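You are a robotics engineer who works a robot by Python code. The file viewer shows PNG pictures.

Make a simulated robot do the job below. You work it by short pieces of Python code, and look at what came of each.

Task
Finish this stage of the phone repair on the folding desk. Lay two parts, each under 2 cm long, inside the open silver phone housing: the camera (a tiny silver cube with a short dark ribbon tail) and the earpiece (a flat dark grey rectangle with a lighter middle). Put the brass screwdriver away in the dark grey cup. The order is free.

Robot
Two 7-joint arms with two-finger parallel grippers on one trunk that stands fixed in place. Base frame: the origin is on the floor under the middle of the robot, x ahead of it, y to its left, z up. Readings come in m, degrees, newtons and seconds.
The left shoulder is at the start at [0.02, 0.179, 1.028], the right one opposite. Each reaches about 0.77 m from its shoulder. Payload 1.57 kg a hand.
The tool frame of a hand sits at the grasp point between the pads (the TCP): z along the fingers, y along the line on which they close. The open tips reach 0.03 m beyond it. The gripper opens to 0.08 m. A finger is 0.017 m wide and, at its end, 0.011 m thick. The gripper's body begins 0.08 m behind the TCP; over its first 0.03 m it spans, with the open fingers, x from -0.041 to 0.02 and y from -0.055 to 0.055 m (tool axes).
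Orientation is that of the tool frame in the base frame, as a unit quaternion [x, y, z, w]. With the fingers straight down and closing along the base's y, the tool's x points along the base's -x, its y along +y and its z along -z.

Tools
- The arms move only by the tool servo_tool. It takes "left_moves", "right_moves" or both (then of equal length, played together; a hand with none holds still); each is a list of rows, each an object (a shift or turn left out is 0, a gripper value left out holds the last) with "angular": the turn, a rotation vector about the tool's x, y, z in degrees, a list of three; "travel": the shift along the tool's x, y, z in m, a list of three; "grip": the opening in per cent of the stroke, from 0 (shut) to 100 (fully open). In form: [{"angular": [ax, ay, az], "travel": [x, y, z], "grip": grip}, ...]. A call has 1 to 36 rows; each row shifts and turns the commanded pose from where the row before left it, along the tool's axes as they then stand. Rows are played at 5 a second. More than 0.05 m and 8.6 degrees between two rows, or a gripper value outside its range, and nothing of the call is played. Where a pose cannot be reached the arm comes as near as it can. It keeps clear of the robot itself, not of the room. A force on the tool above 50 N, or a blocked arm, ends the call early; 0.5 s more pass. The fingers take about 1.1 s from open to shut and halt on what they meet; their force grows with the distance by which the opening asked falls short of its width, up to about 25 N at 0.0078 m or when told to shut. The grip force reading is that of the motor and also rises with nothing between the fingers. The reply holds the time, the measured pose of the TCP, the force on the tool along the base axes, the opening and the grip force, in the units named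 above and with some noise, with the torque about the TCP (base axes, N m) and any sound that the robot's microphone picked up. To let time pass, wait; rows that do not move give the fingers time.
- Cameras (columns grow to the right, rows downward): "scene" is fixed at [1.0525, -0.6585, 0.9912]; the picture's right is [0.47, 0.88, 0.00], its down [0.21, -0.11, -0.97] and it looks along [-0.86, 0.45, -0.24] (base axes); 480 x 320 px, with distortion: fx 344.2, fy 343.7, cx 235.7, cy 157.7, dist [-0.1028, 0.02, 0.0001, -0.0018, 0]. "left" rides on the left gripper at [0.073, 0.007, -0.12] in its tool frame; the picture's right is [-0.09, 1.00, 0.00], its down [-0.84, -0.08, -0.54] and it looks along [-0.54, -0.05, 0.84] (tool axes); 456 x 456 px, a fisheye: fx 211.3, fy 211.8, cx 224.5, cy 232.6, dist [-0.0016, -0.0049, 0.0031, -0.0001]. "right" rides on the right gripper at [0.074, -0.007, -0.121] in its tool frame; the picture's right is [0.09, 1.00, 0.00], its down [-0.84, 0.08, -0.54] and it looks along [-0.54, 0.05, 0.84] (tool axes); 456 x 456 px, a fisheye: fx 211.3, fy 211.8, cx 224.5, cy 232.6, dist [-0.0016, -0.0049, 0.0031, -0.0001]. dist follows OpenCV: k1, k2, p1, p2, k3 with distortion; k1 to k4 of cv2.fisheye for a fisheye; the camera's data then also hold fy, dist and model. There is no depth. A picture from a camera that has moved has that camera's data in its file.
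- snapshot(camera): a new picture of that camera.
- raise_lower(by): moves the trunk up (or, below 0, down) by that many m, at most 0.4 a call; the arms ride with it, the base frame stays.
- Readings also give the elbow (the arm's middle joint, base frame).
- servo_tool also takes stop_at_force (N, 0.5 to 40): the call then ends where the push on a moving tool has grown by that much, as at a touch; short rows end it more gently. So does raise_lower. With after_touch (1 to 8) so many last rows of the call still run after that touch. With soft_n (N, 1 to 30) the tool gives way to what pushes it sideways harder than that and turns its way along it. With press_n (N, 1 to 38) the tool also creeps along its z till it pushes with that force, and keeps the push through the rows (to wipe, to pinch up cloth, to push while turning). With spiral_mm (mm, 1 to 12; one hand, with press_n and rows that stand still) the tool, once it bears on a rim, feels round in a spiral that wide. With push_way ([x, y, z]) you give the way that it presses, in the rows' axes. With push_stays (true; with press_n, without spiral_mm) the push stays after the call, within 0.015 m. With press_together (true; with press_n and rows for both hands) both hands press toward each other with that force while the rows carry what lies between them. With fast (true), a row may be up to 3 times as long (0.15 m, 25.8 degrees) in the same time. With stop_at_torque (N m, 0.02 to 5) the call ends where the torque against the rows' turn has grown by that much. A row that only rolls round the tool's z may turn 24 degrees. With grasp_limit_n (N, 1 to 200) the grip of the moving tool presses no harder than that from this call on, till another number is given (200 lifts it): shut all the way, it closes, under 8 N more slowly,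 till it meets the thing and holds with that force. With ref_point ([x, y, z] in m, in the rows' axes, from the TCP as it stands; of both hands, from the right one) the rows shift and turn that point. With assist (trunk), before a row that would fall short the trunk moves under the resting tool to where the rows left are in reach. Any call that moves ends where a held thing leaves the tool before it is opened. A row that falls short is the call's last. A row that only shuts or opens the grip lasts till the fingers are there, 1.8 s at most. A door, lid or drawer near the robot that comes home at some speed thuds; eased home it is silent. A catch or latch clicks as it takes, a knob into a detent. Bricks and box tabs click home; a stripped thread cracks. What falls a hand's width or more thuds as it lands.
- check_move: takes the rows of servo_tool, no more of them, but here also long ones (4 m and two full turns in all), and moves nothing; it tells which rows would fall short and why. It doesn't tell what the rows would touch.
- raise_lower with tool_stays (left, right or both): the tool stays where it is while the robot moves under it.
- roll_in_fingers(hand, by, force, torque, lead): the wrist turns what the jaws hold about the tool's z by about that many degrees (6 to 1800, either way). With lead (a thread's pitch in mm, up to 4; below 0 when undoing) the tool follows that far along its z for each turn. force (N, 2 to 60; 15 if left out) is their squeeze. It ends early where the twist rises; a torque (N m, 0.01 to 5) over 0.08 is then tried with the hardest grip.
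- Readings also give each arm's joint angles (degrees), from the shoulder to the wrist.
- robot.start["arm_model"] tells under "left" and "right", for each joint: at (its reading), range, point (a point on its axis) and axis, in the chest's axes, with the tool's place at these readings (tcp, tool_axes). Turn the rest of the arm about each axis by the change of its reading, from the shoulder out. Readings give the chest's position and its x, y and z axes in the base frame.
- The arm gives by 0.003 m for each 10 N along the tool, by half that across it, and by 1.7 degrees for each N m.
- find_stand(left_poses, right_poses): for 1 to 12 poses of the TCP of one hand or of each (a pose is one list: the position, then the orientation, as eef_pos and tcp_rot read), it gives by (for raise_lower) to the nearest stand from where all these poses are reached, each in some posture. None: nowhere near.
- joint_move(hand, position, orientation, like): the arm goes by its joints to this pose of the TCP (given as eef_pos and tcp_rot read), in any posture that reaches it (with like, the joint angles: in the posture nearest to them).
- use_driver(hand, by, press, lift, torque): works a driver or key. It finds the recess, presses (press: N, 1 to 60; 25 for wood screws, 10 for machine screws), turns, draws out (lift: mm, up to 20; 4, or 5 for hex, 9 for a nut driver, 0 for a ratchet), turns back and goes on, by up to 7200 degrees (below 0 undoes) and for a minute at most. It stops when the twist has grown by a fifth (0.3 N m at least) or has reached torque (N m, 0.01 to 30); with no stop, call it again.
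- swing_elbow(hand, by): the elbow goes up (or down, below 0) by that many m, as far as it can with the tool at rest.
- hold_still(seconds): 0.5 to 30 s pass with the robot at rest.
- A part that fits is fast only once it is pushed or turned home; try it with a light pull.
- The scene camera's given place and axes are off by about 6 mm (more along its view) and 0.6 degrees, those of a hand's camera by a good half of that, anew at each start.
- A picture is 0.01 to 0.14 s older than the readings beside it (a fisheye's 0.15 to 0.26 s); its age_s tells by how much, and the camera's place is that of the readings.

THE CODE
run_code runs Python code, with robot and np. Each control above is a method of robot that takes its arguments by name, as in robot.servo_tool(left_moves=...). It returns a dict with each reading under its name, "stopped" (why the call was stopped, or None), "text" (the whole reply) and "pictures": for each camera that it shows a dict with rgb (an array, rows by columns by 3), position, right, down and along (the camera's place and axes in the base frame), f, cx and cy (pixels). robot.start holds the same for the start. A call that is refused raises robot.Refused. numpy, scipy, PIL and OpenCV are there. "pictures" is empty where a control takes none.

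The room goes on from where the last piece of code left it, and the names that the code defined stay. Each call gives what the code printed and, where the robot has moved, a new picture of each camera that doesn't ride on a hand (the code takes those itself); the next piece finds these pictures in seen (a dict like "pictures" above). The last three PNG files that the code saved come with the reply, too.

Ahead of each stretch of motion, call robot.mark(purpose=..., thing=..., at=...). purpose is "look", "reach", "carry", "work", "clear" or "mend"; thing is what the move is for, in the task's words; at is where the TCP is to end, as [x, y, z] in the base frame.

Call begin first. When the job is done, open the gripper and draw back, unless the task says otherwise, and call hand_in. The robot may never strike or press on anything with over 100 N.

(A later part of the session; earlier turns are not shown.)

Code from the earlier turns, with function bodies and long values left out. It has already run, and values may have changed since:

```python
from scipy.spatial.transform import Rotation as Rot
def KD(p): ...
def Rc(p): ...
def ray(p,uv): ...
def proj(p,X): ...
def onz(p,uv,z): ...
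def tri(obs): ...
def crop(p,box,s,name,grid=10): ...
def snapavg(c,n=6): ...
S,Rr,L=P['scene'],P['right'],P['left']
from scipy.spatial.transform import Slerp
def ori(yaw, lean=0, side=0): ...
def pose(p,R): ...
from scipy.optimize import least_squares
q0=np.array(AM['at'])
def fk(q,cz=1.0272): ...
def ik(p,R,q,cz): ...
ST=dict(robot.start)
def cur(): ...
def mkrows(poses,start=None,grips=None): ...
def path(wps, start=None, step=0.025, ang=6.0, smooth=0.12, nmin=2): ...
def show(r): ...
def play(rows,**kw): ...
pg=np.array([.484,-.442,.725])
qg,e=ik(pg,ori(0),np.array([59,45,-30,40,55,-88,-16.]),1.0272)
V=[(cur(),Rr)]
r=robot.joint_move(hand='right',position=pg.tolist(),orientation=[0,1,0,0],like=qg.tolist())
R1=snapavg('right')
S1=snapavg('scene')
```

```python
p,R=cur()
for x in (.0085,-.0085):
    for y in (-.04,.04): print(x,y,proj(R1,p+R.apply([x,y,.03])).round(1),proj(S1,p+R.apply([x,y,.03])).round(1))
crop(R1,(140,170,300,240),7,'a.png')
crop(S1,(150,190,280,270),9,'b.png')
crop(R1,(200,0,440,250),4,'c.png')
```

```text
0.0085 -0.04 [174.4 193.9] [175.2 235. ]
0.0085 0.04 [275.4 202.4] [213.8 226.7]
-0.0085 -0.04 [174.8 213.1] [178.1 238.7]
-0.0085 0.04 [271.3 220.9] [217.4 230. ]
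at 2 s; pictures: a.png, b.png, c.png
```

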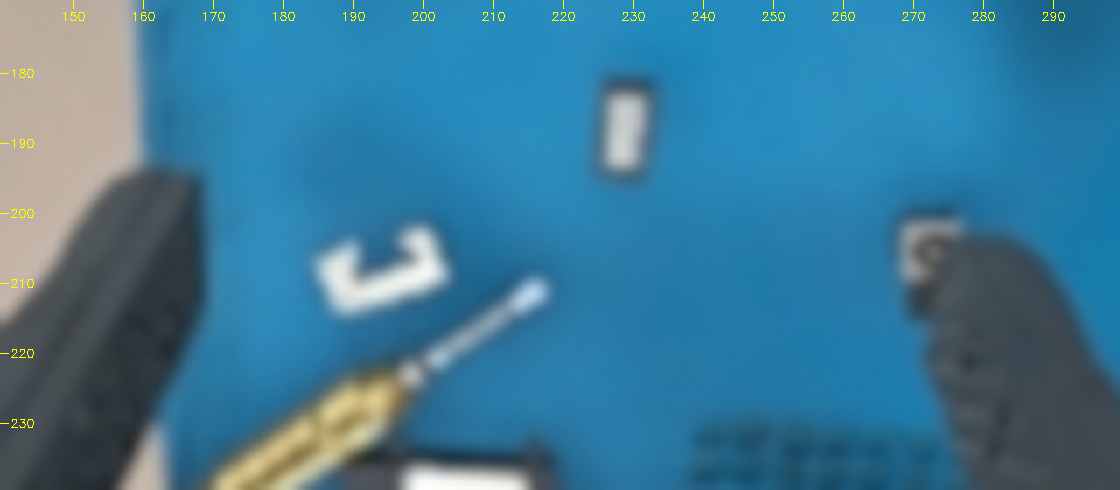

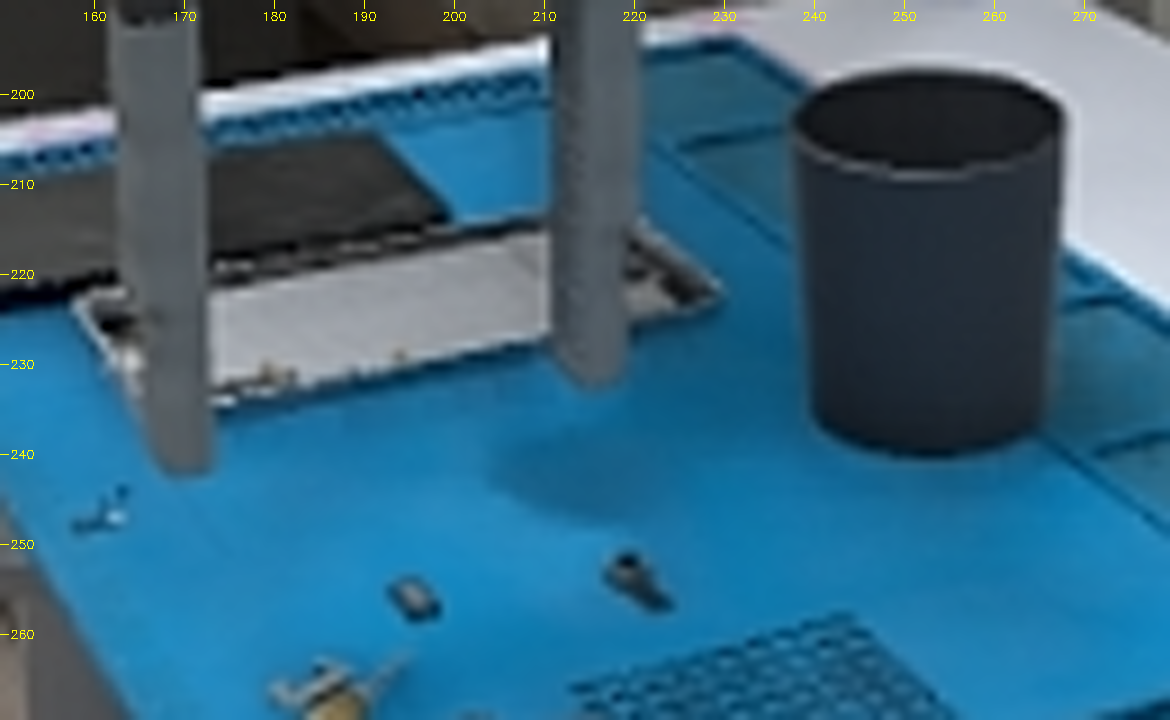

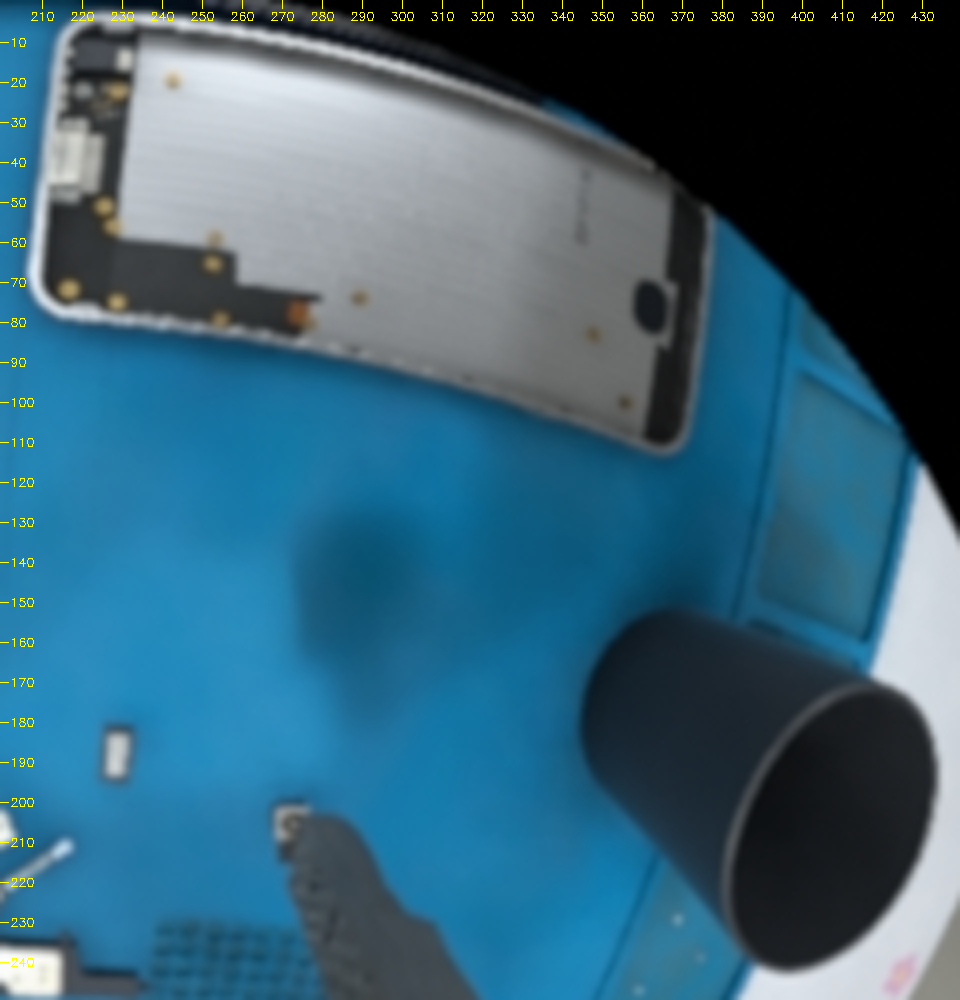

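```python
views={'S':('s',S),'L':('l',L),'R0':('r',Rr),'R1':('r',R1)}
O={'ear':{'S':(195.5,255.7),'R0':(226.1,227.4),'L':(87.5,224.1),'R1':(228.8,188.2)},
'cam':{'S':(219.2,252),'R0':(245.1,234.8),'L':(100.5,227.2),'R1':(272.8,205.7)},
'knob':{'S':(160,297.5),'R0':(182,260),'L':(76.5,253.8)},
'tip':{'S':(195,262.3),'R0':(221.5,237.3),'L':(87.3,232.7),'R1':(217.3,210.3)},
'shield':{'S':(199.2,273),'R0':(215.8,250),'L':(90.3,243),'R1':(206.3,242.3)},
'hole':{'S':(219.3,219.8),'R0':(289.5,174.7),'L':(104.7,171.8),'R1':(362.2,76.2)},
'bit':{'S':(162.5,246.8),'R0':(206.8,198.7),'R1':(182,115.8)},
'g1':{'S':(194,229),'R0':(252,180.4),'L':(85,185),'R1':(289.3,74)},
'g2':{'S':(215.7,223),'R0':(280.8,180.2),'L':(101.3,177.8),'R1':(347.8,83.2)},
'g3':{'S':(169.2,224.8),'R0':(232.7,155.2),'R1':(242.7,19.7)},
}
# finger corners: view, tool pose, opening, side, x, pixel
FO=[('R1',cur(),.08,-1,.0085,(168,194.5)),('R1',cur(),.08,1,.0085,(275.3,203)),('R1',cur(),.08,-1,-.0085,(169,212.5)),('R1',cur(),.08,1,-.0085,(271.3,220.3)),
('S',cur(),.08,-1,-.0085,(173.3,242)),('S',cur(),.08,1,-.0085,(214.3,233)),('S',cur(),.08,1,.0085,(211,230))]
def corr(p,c):
    q=dict(p);R=Rc(p);q['position']=p['position']+R@c[:3];R2=R@Rot.from_rotvec(c[3:]).as_matrix()
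    q['right'],q['down'],q['along']=R2.T;return q
ZP={}
def BA():
    global CC,X,gap
    names=list(O);x0=np.r_[np.zeros(19),np.concatenate([tri([(views[v][1],uv) for v,uv in O[n].items()])[0] for n in names])]
    def f(x):
        C={'s':x[:6],'l':x[6:12],'r':x[12:18]};W={k:corr(p,C[c]) for k,(c,p) in views.items()};res=[]
        for i,n in enumerate(names):
            for v,uv in O[n].items(): res+=list((proj(W[v],x[19+3*i:22+3*i])-uv)/.5)
            if n in ZP: res.append((x[21+3*i]-ZP[n][0])/ZP[n][1])
        for v,(p,R),o,s,xx,uv in FO: res+=list((proj(W[v],p+R.apply([xx,s*(o/2+x[18]),.03]))-uv)/.7)
        return np.r_[res,x[:3]/.006,x[3:6]/.01,x[6:9]/.003,x[9:12]/.006,x[12:15]/.003,x[15:18]/.006,x[18]/.002]
    s=least_squares(f,x0,x_scale=.001);x=s.x;CC={'s':x[:6],'l':x[6:12],'r':x[12:18]};gap=x[18]
    X={n:x[19+3*i:22+3*i] for i,n in enumerate(names)}
    print('rms',np.sqrt(np.mean(s.fun**2)),np.abs(s.fun).max(),'gap',gap);print({k:v.round(4) for k,v in CC.items()})
    for n in X:print(n,X[n].round(4))
BA()
W=corr(R1,CC['r'])
print(onz(W,[(225.3,180.5),(233.3,181),(232,195.6),(224.4,195.2)],X['ear'][2]).round(4))
```

```text
rms 0.5868521504002198 1.6471338570298144 gap 0.0017483110594692735
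{'s': array([ 0.0033, -0.0043, -0.0008,  0.0049,  0.0053, -0.0126]), 'l': array([ 0.0007, -0.0018, -0.0025,  0.0036,  0.0027, -0.0047]), 'r': array([ 0.0016, -0.0017,  0.0028, -0.0083,  0.0037,  0.0047])}
ear [ 0.4852 -0.4359  0.6509]
cam [ 0.498  -0.3903  0.6543]
knob [ 0.5875 -0.5378  0.6538]
tip [ 0.5097 -0.4455  0.6528]
shield [ 0.549  -0.4546  0.6536]
hole [ 0.3471 -0.3192  0.6505]
bit [ 0.4189 -0.4833  0.6493]
g1 [ 0.3694 -0.394   0.6504]
g2 [ 0.3608 -0.335   0.6505]
g3 [ 0.3217 -0.4388  0.6497]
[[ 0.4779 -0.4398  0.6509]
 [ 0.4777 -0.4322  0.6509]
 [ 0.4929 -0.4318  0.6509]
 [ 0.4932 -0.4393  0.6509]]
at 2 s; pictures: none, as the robot has not moved
```

```python
robot.mark(purpose='reach',thing='earpiece',at=[.4853,-.4359,.679])
ps=path([([.4853,-.4359,.689],ori(0))],step=.009)
n=len(ps);r=play(mkrows(ps,grips=[max(25,100-75*(i+1)/(n-1)) for i in range(n)]))
R2=snapavg('right');S2=snapavg('scene');C2=cur()
crop(R2,(170,160,310,260),8,'a.png')
crop(S2,(170,225,235,280),14,'b.png',5)
crop(R2,(100,200,260,310),7,'c.png')
p,R=cur();W=corr(R2,CC['r']);o=ST['right_opening']
print(proj(W,X['ear']),proj(W,X['cam']),[proj(W,p+R.apply([x,y,.03])).round(1) for x in (.0085,-.0085) for y in (-o/2,o/2)])
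```

```text
t 3.9 stop None pos [ 0.4843 -0.4363  0.6885] tip [ 0.4843 -0.4361  0.6585] zax [ 0.     0.006 -1.   ] yax [0.002 1.    0.006] F [0.7, -0.3, -0.5] T [0.01, 0.01, 0.04] open 0.0202 gf 0.0 q [56.6, 40.3, -34.1, 39.8, 49.9, -89.6, -12.9] chest [0.0002, 0.0001, 1.027]
["right joints allow a turn about the tool's z of: [190.0, -160.0]"]
[222.85034213 203.09410984] [274.91132982 223.10134445] [array([210.3, 195.2]), array([236.9, 197.4]), array([209.1, 214.9]), array([234.4, 216.8])]
at 4 s; pictures: scene, a.png, b.png, c.png
```

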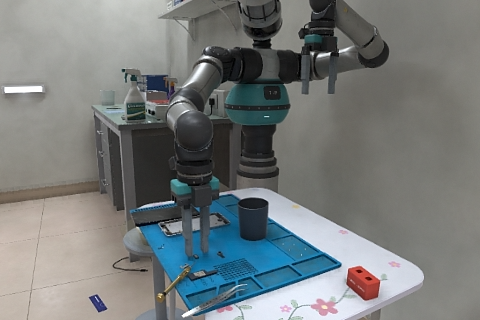

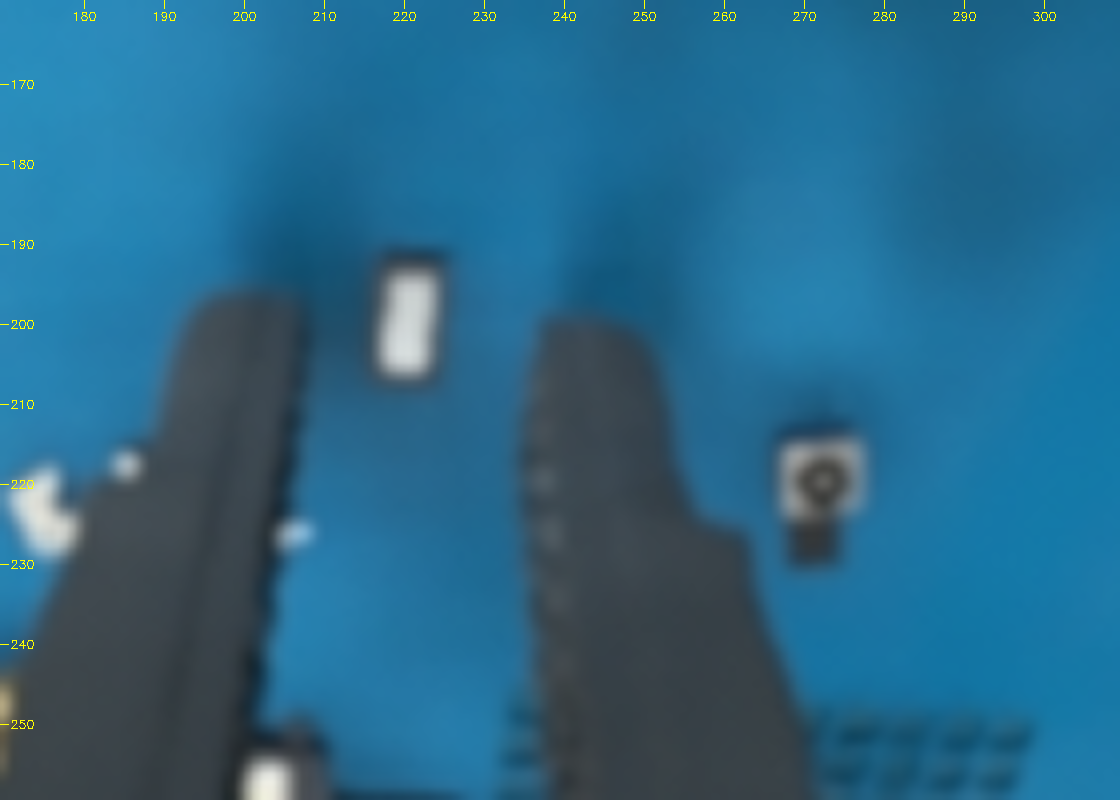

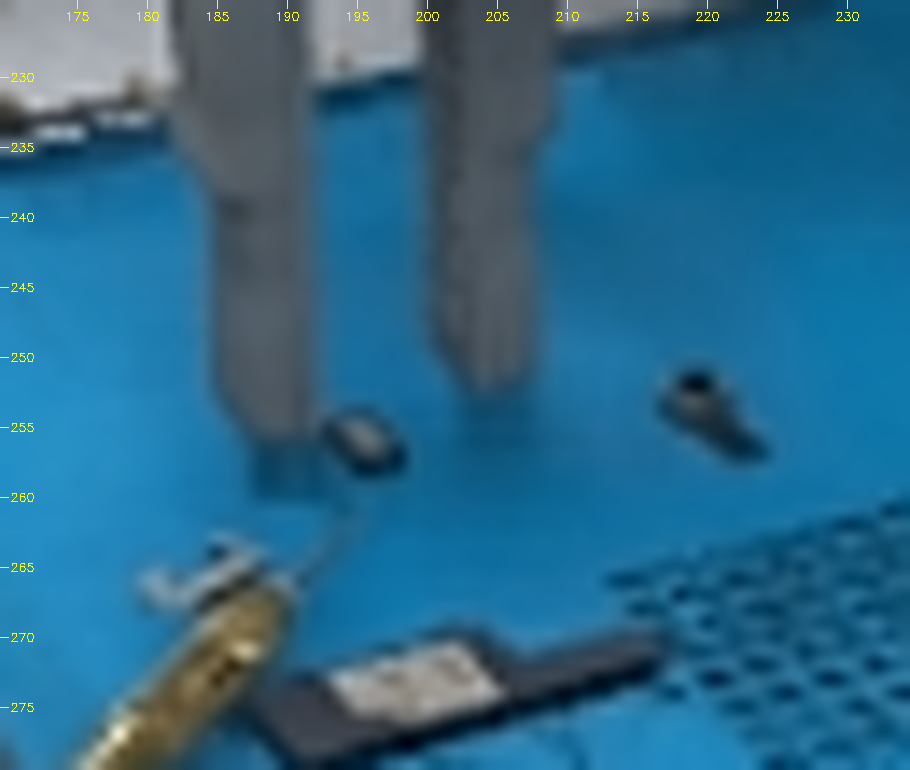

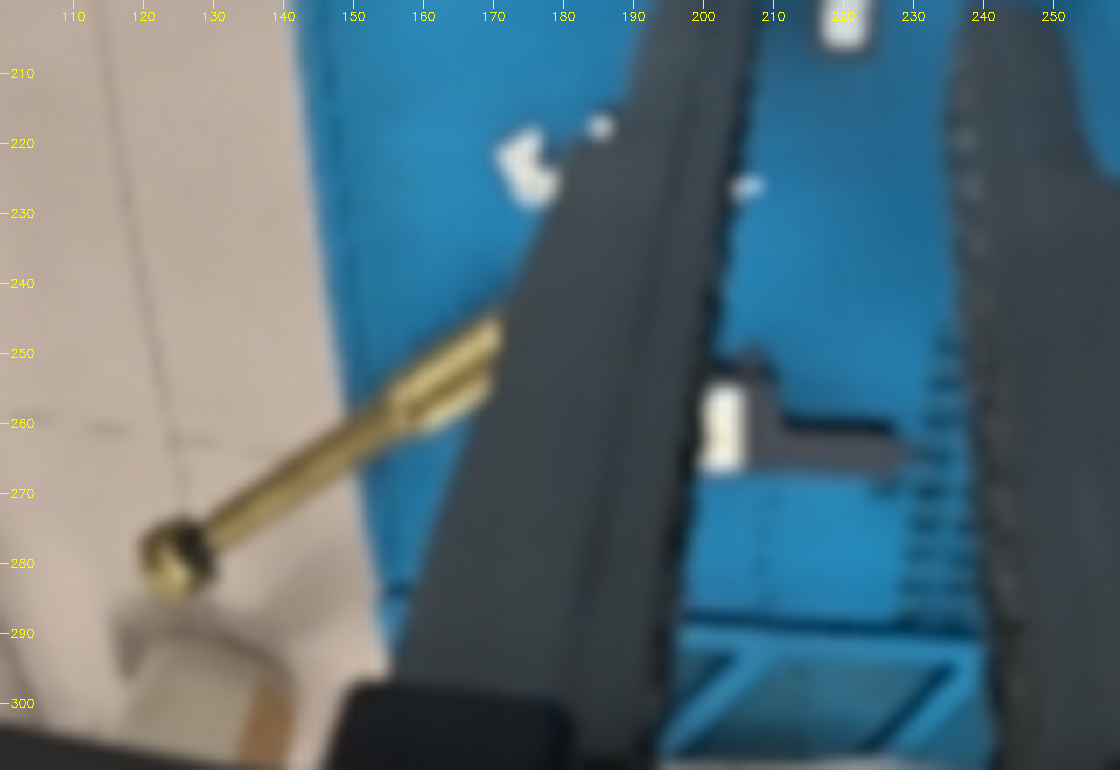

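```python
views['R2']=('r',R2)
O['ear']['R2']=(220.6,199.9);O['cam']['R2']=(272.3,219.6);O['tip']['R2']=(208.3,225.5);O['knob']['R2']=(124.5,279.7)
FO+=[('R2',C2,.02,-1,.0085,(207.8,196.5)),('R2',C2,.02,1,.0085,(237,199)),('S',C2,.02,-1,-.0085,(192.3,256)),('S',C2,.02,1,-.0085,(203,253)),('S',C2,.02,1,.0085,(200.2,249.7))]
BA()
W=corr(R2,CC['r']);Ws=corr(S,CC['s']);p,R=cur()
for z in (.648,.65,.652): print(z,onz(W,O['ear']['R2'],z).round(4),onz(Ws,O['ear']['S'],z).round(4))
print(R2['position'],p+R.apply([.074,-.007,-.121]))
for i in range(3):
    r=robot.snapshot(camera='right');print(r['text'][:300],r['pictures']['right']['position'],r['pictures']['right']['along'])
```

```text
rms 1.0214001060335618 3.2143135417346684 gap 0.0017892259904019033
{'s': array([ 0.0037, -0.0039, -0.0026,  0.0059,  0.0048, -0.008 ]), 'l': array([ 0.0012, -0.0029, -0.0035,  0.0049,  0.0022, -0.0044]), 'r': array([ 0.0024, -0.001 ,  0.0012, -0.0029,  0.0016, -0.0018])}
ear [ 0.4834 -0.4367  0.6498]
cam [ 0.4962 -0.3908  0.6527]
knob [ 0.5856 -0.5389  0.6531]
tip [ 0.5079 -0.4458  0.6516]
shield [ 0.5482 -0.4546  0.6533]
hole [ 0.3447 -0.3189  0.6502]
bit [ 0.4177 -0.4839  0.6493]
g1 [ 0.3674 -0.394   0.65  ]
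g2 [ 0.3586 -0.3347  0.6502]
g3 [ 0.3195 -0.4395  0.6498]
0.648 [ 0.4833 -0.4375  0.648 ] [ 0.4793 -0.4352  0.648 ]
0.65 [ 0.4824 -0.4376  0.65  ] [ 0.4826 -0.4364  0.65  ]
0.652 [ 0.4815 -0.4376  0.652 ] [ 0.4859 -0.4377  0.652 ]
[ 0.4122 -0.4441  0.809 ] [ 0.41028542 -0.44387785  0.80945627]
taken [ 0.4122 -0.4441  0.809 ] [ 0.5399  0.0524 -0.8402]
taken [ 0.4122 -0.4441  0.809 ] [ 0.5399  0.0524 -0.8402]
taken [ 0.4122 -0.4441  0.809 ] [ 0.5399  0.0524 -0.8402]
at 4 s; pictures: none, as the robot has not moved
```

```python
for (p,R),q in [V[0],V[1],(C2,R2)]:
    print(R.inv().apply(q['position']-p).round(4),R.inv().apply(q['along']).round(4),R.inv().apply(q['right']).round(4), q['position'],q['along'],q['right'])
print(ST['text'])
print(fk(np.array(ST['right_joint angles']))[0], fk(np.array([59.3, 42.4, -34.2, 43.1, 50.3, -94.6, -12.0]))[0],fk(q0)[0])
print(ST['pictures'].keys(), r.keys())
```

```text
[ 0.0732 -0.0073 -0.1205] [-0.5389  0.0504  0.8409] [ 9.260e-02  9.957e-01 -3.000e-04] [ 0.2352 -0.4665  1.058 ] [ 0.5389  0.0504 -0.8409] [-9.260e-02  9.957e-01  3.000e-04]
[ 0.0729 -0.0063 -0.1207] [-0.5386  0.0478  0.8412] [0.0904 0.9959 0.0015] [ 0.4123 -0.4484  0.846 ] [ 0.5369  0.0461 -0.8424] [-0.0904  0.9959 -0.0033]
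[ 0.0721 -0.0072 -0.1205] [-0.5398  0.0484  0.8405] [0.0922 0.9958 0.0018] [ 0.4122 -0.4441  0.809 ] [ 0.5399  0.0524 -0.8402] [-0.0902  0.996   0.0042]
t: 3.9
left_eef_pos: [0.3383, -0.0258, 0.9784]
left_tcp_rot: [-0.002, 1.0, 0.0, 0.0]
left_contact_force: [0.0, -0.2, -0.1]
left_torque: [0.0, 0.0, -0.01]
left_opening: 0.0798
left_grip_force: 0.1
left_joint angles: [96.1, 12.0, -64.8, 97.6, 100.3, -115.2, 89.3]
left_elbow: [0.3058, 0.2146, 1.0716]
right_eef_pos: [0.4843, -0.4363, 0.6885]
right_tcp_rot: [0.001, 1.0, 0.003, 0.0]
right_contact_force: [0.7, -0.3, -0.5]
right_torque: [0.01, 0.01, 0.04]
right_opening: 0.0202
right_grip_force: 0.0
right_joint angles: [56.6, 40.3, -34.1, 39.8, 49.9, -89.6, -12.9]
right_elbow: [0.2284, -0.355, 0.9206]
right joints allow a turn about the tool's z of: [190.0, -160.0]
trunk travel left (down, up): [-0.081, 0.489]
chest position: [0.0002, 0.0001, 1.027]
chest axes: [[1.0, 0.0, 0.0], [0.0, 1.0, 0.0], [0.0, 0.0, 1.0]]
[ 0.48394267 -0.43576099  0.68838848] [ 0.48453181 -0.44176768  0.72508548] [ 0.3086 -0.4585  0.9371]
dict_keys([]) dict_keys(['stopped', 'text', 'taken', 'pictures'])
at 4 s; pictures: none, as the robot has not moved
```

```python
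robot.mark(purpose='reach',thing='earpiece',at=[.483,-.4372,.678])
zs=[.686,.6835,.6818]+list(np.arange(.6808,.6725,-.001))
r=play(mkrows([([.483,-.4372,z],ori(0)) for z in zs]),stop_at_force=2.0)
R3=snapavg('right');S3=snapavg('scene');C3=cur()
crop(R3,(170,160,310,260),8,'a.png')
crop(S3,(170,225,235,280),14,'b.png',5)
```

```text
t 6.2 stop stopped in row 9 (right hand): the force on the tool changed by as much as was asked; the commanded pose now lies on the row's line, as far along as the tool got pos [ 0.4829 -0.4375  0.6794] tip [ 0.483  -0.4377  0.6494] zax [ 0.004 -0.006 -1.   ] yax [-0.002  1.    -0.006] F [-0.9, 1.0, 0.0] T [0.04, 0.03, -0.02] open 0.0202 gf 0.1 q [55.6, 40.1, -34.1, 39.6, 49.5, -88.1, -12.8] chest [0.0002, 0.0001, 1.0269]
["right joints allow a turn about the tool's z of: [190.0, -160.0]", "stopped in row 9 (right hand): the force on the tool changed by as much as was asked; the commanded pose now lies on the row's line, as far along as the tool got"]
at 6 s; pictures: scene, a.png, b.png
```

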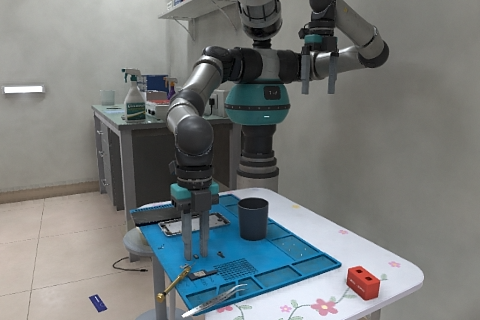

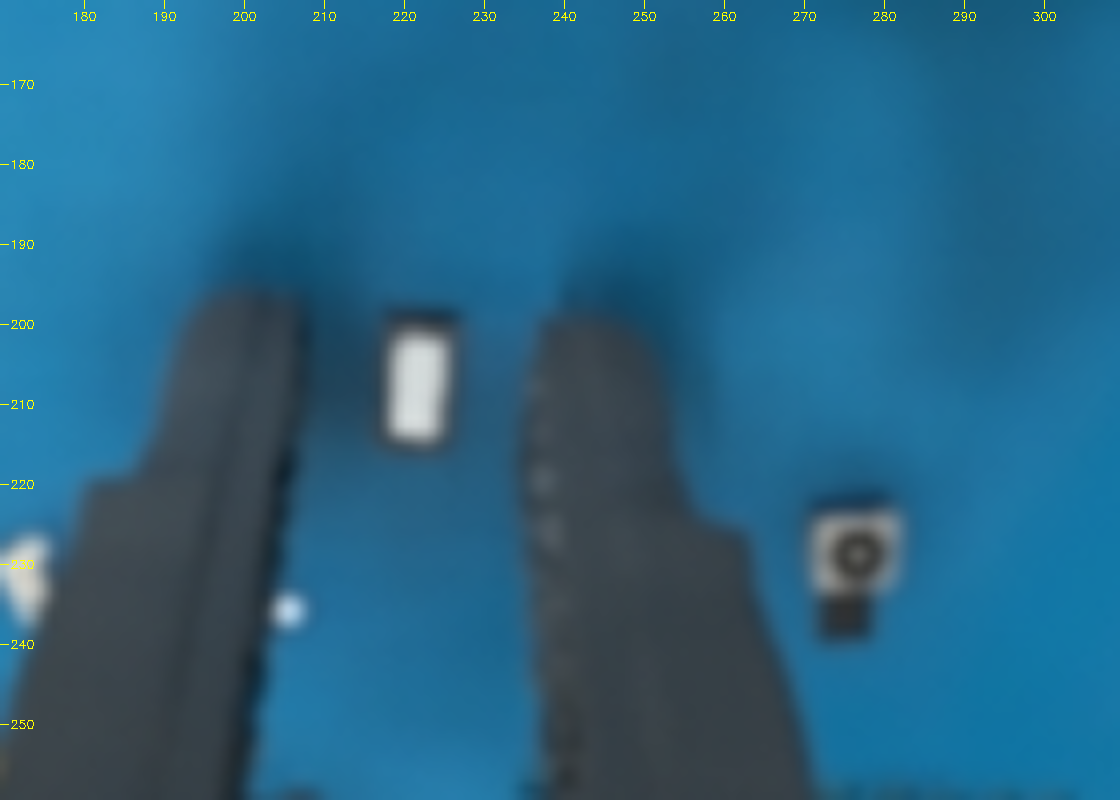

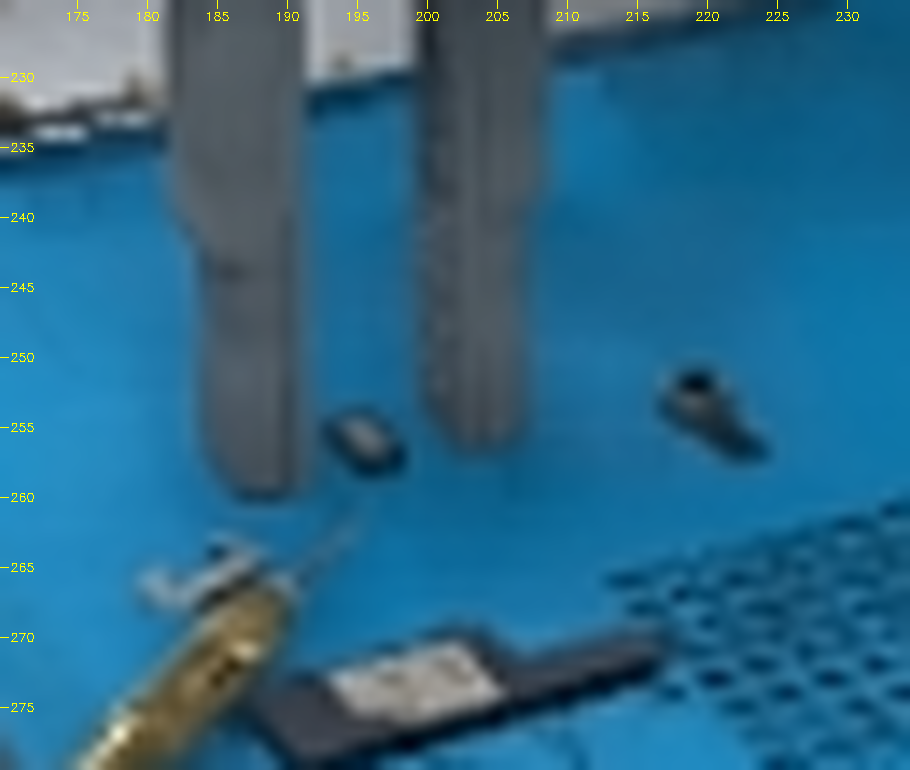

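```python
robot.mark(purpose='reach',thing='earpiece',at=[.483,-.4375,.679])
r=play([{'travel':[0,0,.0005],'grip':18},{'grip':0}],grasp_limit_n=8)
R4=snapavg('right');S4=snapavg('scene')
crop(R4,(170,160,310,260),8,'a.png')
crop(S4,(170,225,235,280),14,'b.png',5)
```

```text
t 7.7 stop None pos [ 0.4833 -0.4374  0.6794] tip [ 0.4834 -0.4375  0.6494] zax [ 0.002 -0.004 -1.   ] yax [ 0.     1.    -0.004] F [-0.3, 0.2, 1.6] T [-0.01, 0.05, 0.02] open 0.006 gf 19.6 q [55.8, 39.9, -34.1, 38.9, 49.5, -87.9, -13.2] chest [0.0, 0.0002, 1.027]
["right joints allow a turn about the tool's z of: [190.0, -160.0]"]
at 8 s; pictures: scene, a.png, b.png
```

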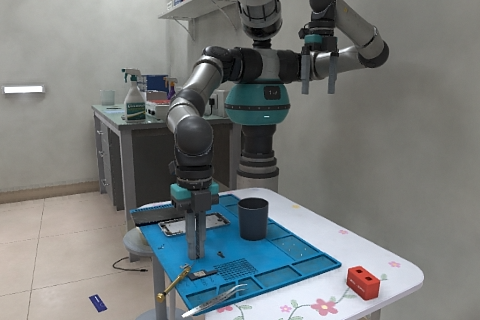

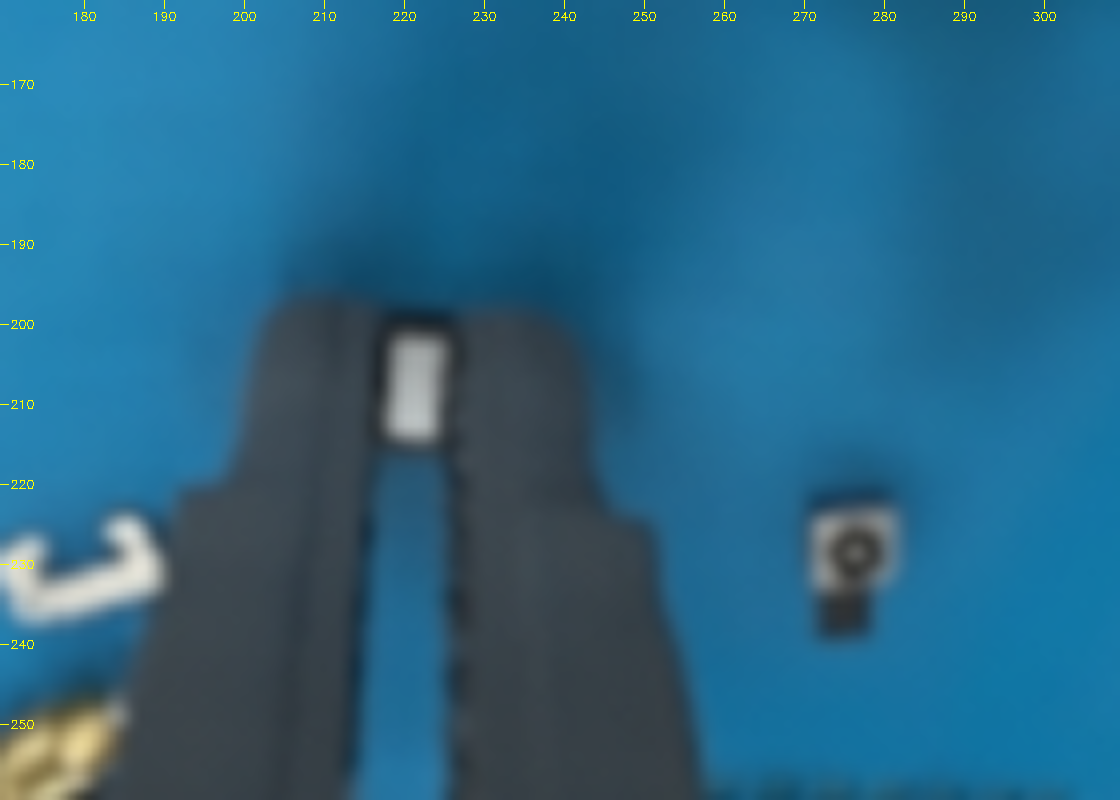

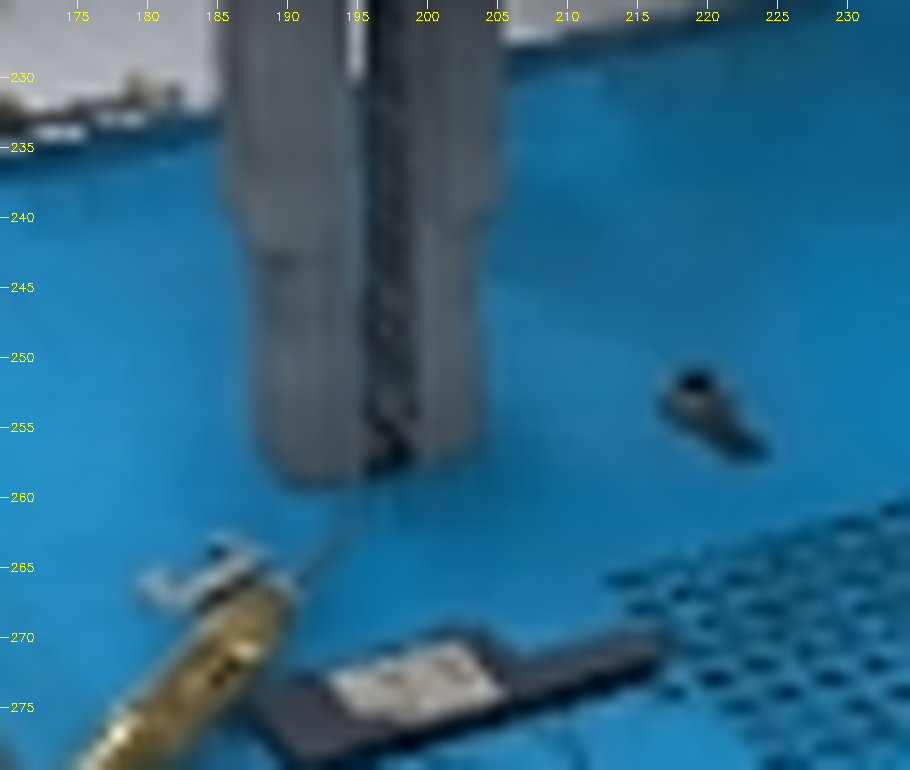

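```python
robot.mark(purpose='carry',thing='earpiece',at=[.344,-.405,.681])
p,R=cur()
rows=mkrows(path([(p+[0,0,.035],ori(0)),([.344,-.405,.716],ori(0)),([.344,-.405,.690],ori(0))],step=.018))
c=robot.check_move(right_moves=rows)['text'];print(len(rows),c)
if 'short' not in c:
    r=play(rows)
    R5=snapavg('right');S5=snapavg('scene');C5=cur()
    crop(R5,(120,120,380,290),4,'a.png')
    crop(S5,(140,190,240,250),10,'b.png',5)
```

```text
15 every row is in reach
t 11.2 stop None pos [ 0.3442 -0.4051  0.688 ] tip [ 0.3441 -0.4052  0.658 ] zax [-0.002 -0.002 -1.   ] yax [ 0.002  1.    -0.002] F [-0.1, -0.6, -1.0] T [-0.02, 0.01, -0.03] open 0.006 gf 19.3 q [13.7, 65.4, -17.5, 96.5, 65.9, -90.5, 13.2] chest [0.0002, 0.0001, 1.027]
["right joints allow a turn about the tool's z of: [180.0, -190.0]"]
at 11 s; pictures: scene, a.png, b.png
```

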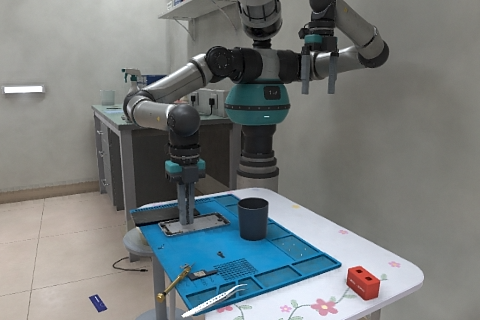

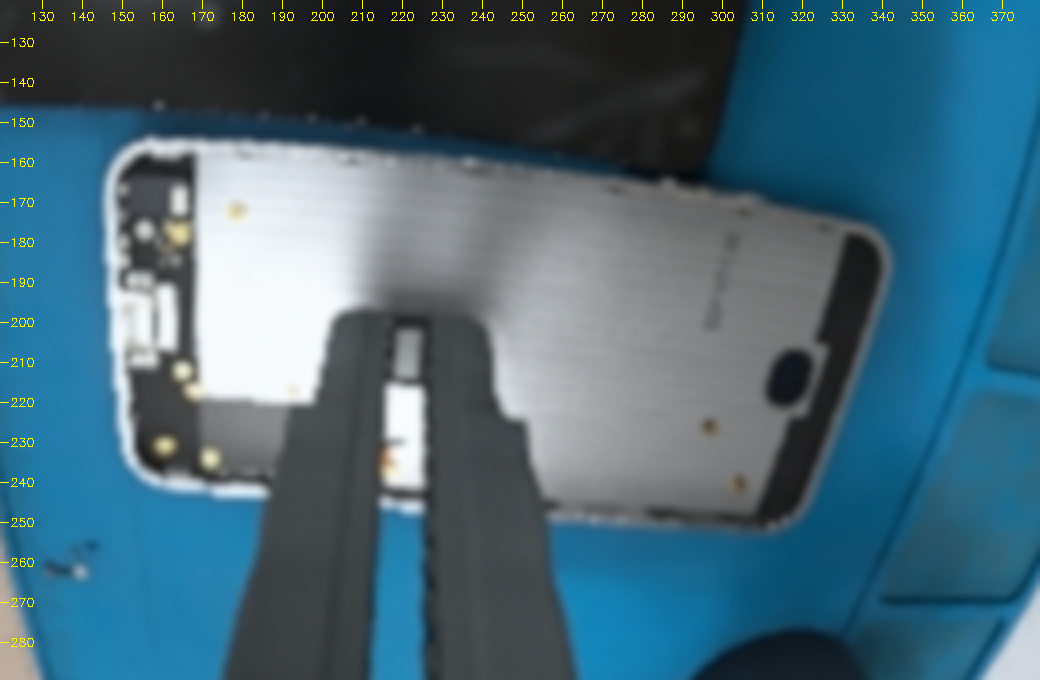

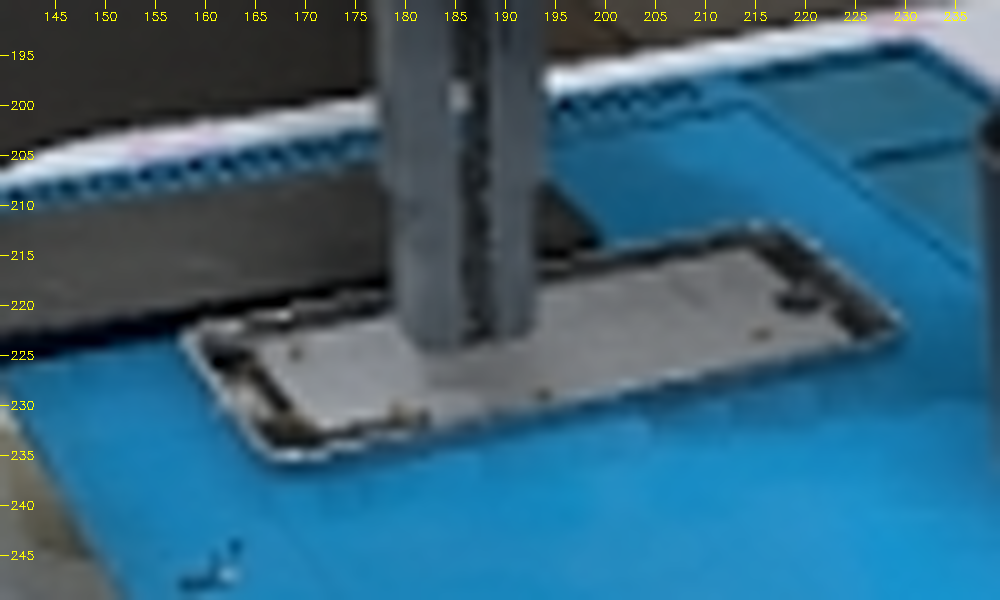

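```python
robot.mark(purpose='carry',thing='earpiece',at=[.342,-.405,.681])
zs=[.686,.6845]+list(np.arange(.6835,.675,-.001))
r=play(mkrows([([.342,-.405,z],ori(0)) for z in zs]),stop_at_force=2.0)
R6=snapavg('right');S6=snapavg('scene')
crop(R6,(120,120,380,290),4,'a.png')
crop(S6,(140,190,240,250),10,'b.png',5)
```

```text
t 13.8 stop stopped in row 11 (right hand): the force on the tool changed by as much as was asked; the commanded pose now lies on the row's line, as far along as the tool got pos [ 0.3411 -0.405   0.681 ] tip [ 0.3411 -0.4051  0.651 ] zax [-0.    -0.002 -1.   ] yax [ 0.002  1.    -0.002] F [-0.7, -0.3, -0.2] T [-0.02, -0.01, 0.01] open 0.006 gf 19.3 q [12.7, 65.0, -17.8, 96.4, 65.3, -89.3, 13.3] chest [0.0002, 0.0001, 1.0269]
["right joints allow a turn about the tool's z of: [180.0, -190.0]", "stopped in row 11 (right hand): the force on the tool changed by as much as was asked; the commanded pose now lies on the row's line, as far along as the tool got"]
at 14 s; pictures: scene, a.png, b.png
```

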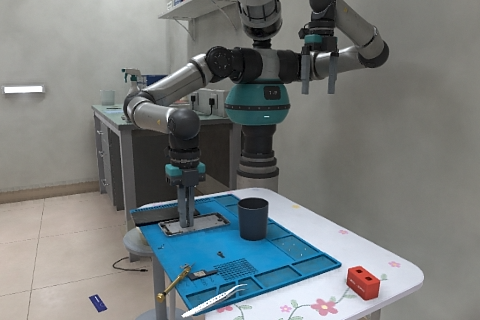

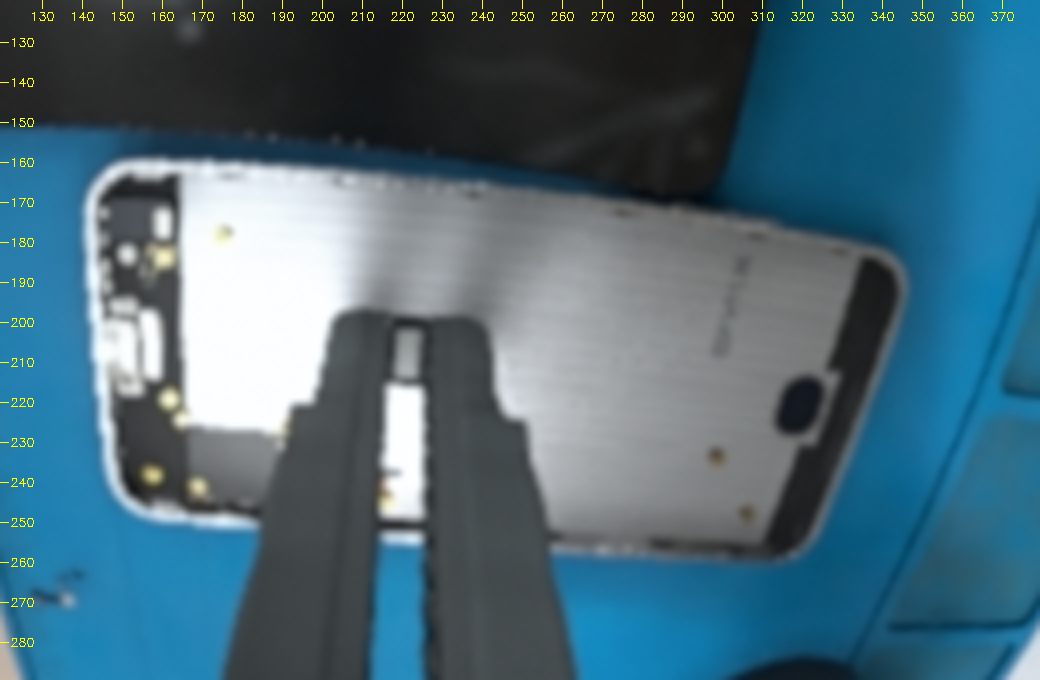

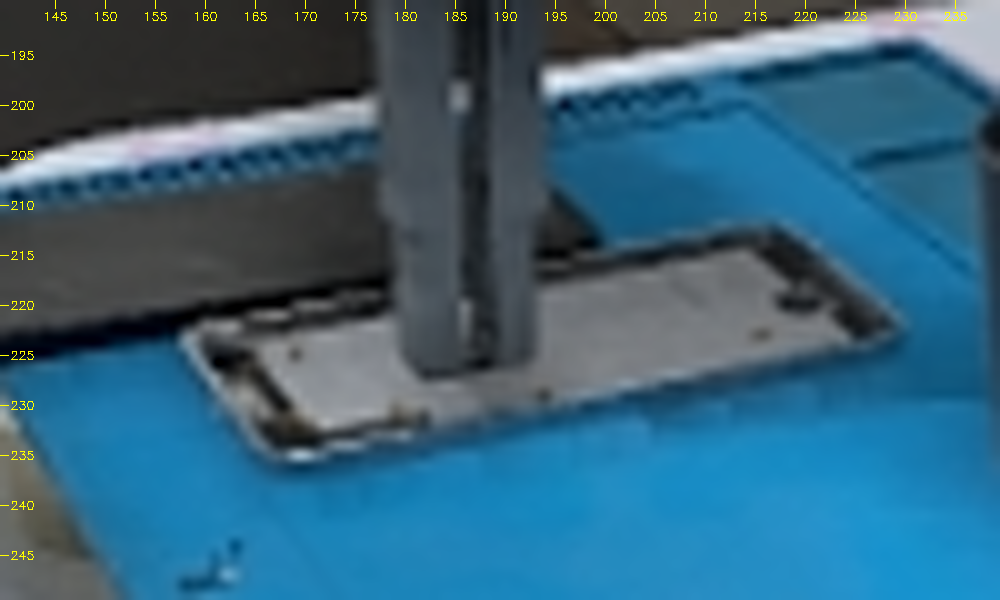

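```python
W=corr(R4,CC['r'])
e=onz(W,(221.7,207.8),.652);cm=onz(W,[(271,223.5),(282,223),(281,232.7),(271,234),(272,239.5),(278,239.5)],.6545);print(e,cm.round(4))
cp=cm[:4].mean(0)-e+[.4834,-.4375,0];print(cp)
tx,ty=cp[0]+.0005,cp[1]
p,R=cur()
ps=path([(p+[0,0,.035],ori(0)),([tx,ty,.717],ori(0)),([tx,ty,.694],ori(0))],step=.02)
c=robot.check_move(right_moves=mkrows(ps+[([tx,ty,.678],ori(0))]))['text'];print(c)
if 'short' not in c and abs(tx-.497)<.004 and abs(ty+.391)<.004:
    robot.mark(purpose='clear',thing='earpiece',at=p.tolist())
    play([{'grip':25}])
    robot.mark(purpose='reach',thing='camera',at=[tx,ty,.679])
    play(mkrows(ps))
    R7=snapavg('right');S7=snapavg('scene');C7=cur()
    crop(R7,(160,160,300,280),8,'a.png')
    crop(S7,(150,205,250,285),10,'b.png',5)
    crop(R7,(0,0,456,456),2,'c.png',50)
```

```text
[ 0.48256765 -0.43742848  0.652     ] [[ 0.4911 -0.397   0.6545]
 [ 0.4897 -0.3879  0.6545]
 [ 0.4989 -0.3865  0.6545]
 [ 0.501  -0.3948  0.6545]
 [ 0.5064 -0.3927  0.6545]
 [ 0.5059 -0.3875  0.6545]]
[ 0.49603089 -0.39163653  0.0025    ]
every row is in reach
t 14.3 stop None pos [ 0.3412 -0.405   0.681 ] tip [ 0.3412 -0.4051  0.651 ] zax [-0.    -0.002 -1.   ] yax [ 0.002  1.    -0.002] F [-0.1, -0.6, -0.3] T [-0.01, 0.01, 0.02] open 0.0203 gf 0.1 q [12.7, 65.0, -17.8, 96.4, 65.3, -89.3, 13.3] chest [0.0002, 0.0001, 1.027]
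["right joints allow a turn about the tool's z of: [180.0, -190.0]"]
t 17.5 stop None pos [ 0.4971 -0.3904  0.6923] tip [ 0.497  -0.3903  0.6623] zax [-0.002  0.004 -1.   ] yax [-0.006  1.     0.004] F [0.2, -0.5, 0.2] T [-0.05, 0.02, 0.0] open 0.0203 gf 0.0 q [55.2, 37.6, -34.0, 46.8, 48.7, -92.6, -5.8] chest [0.0003, 0.0001, 1.0269]
["right joints allow a turn about the tool's z of: [190.0, -170.0]"]
at 17 s; pictures: scene, a.png, b.png, c.png
```

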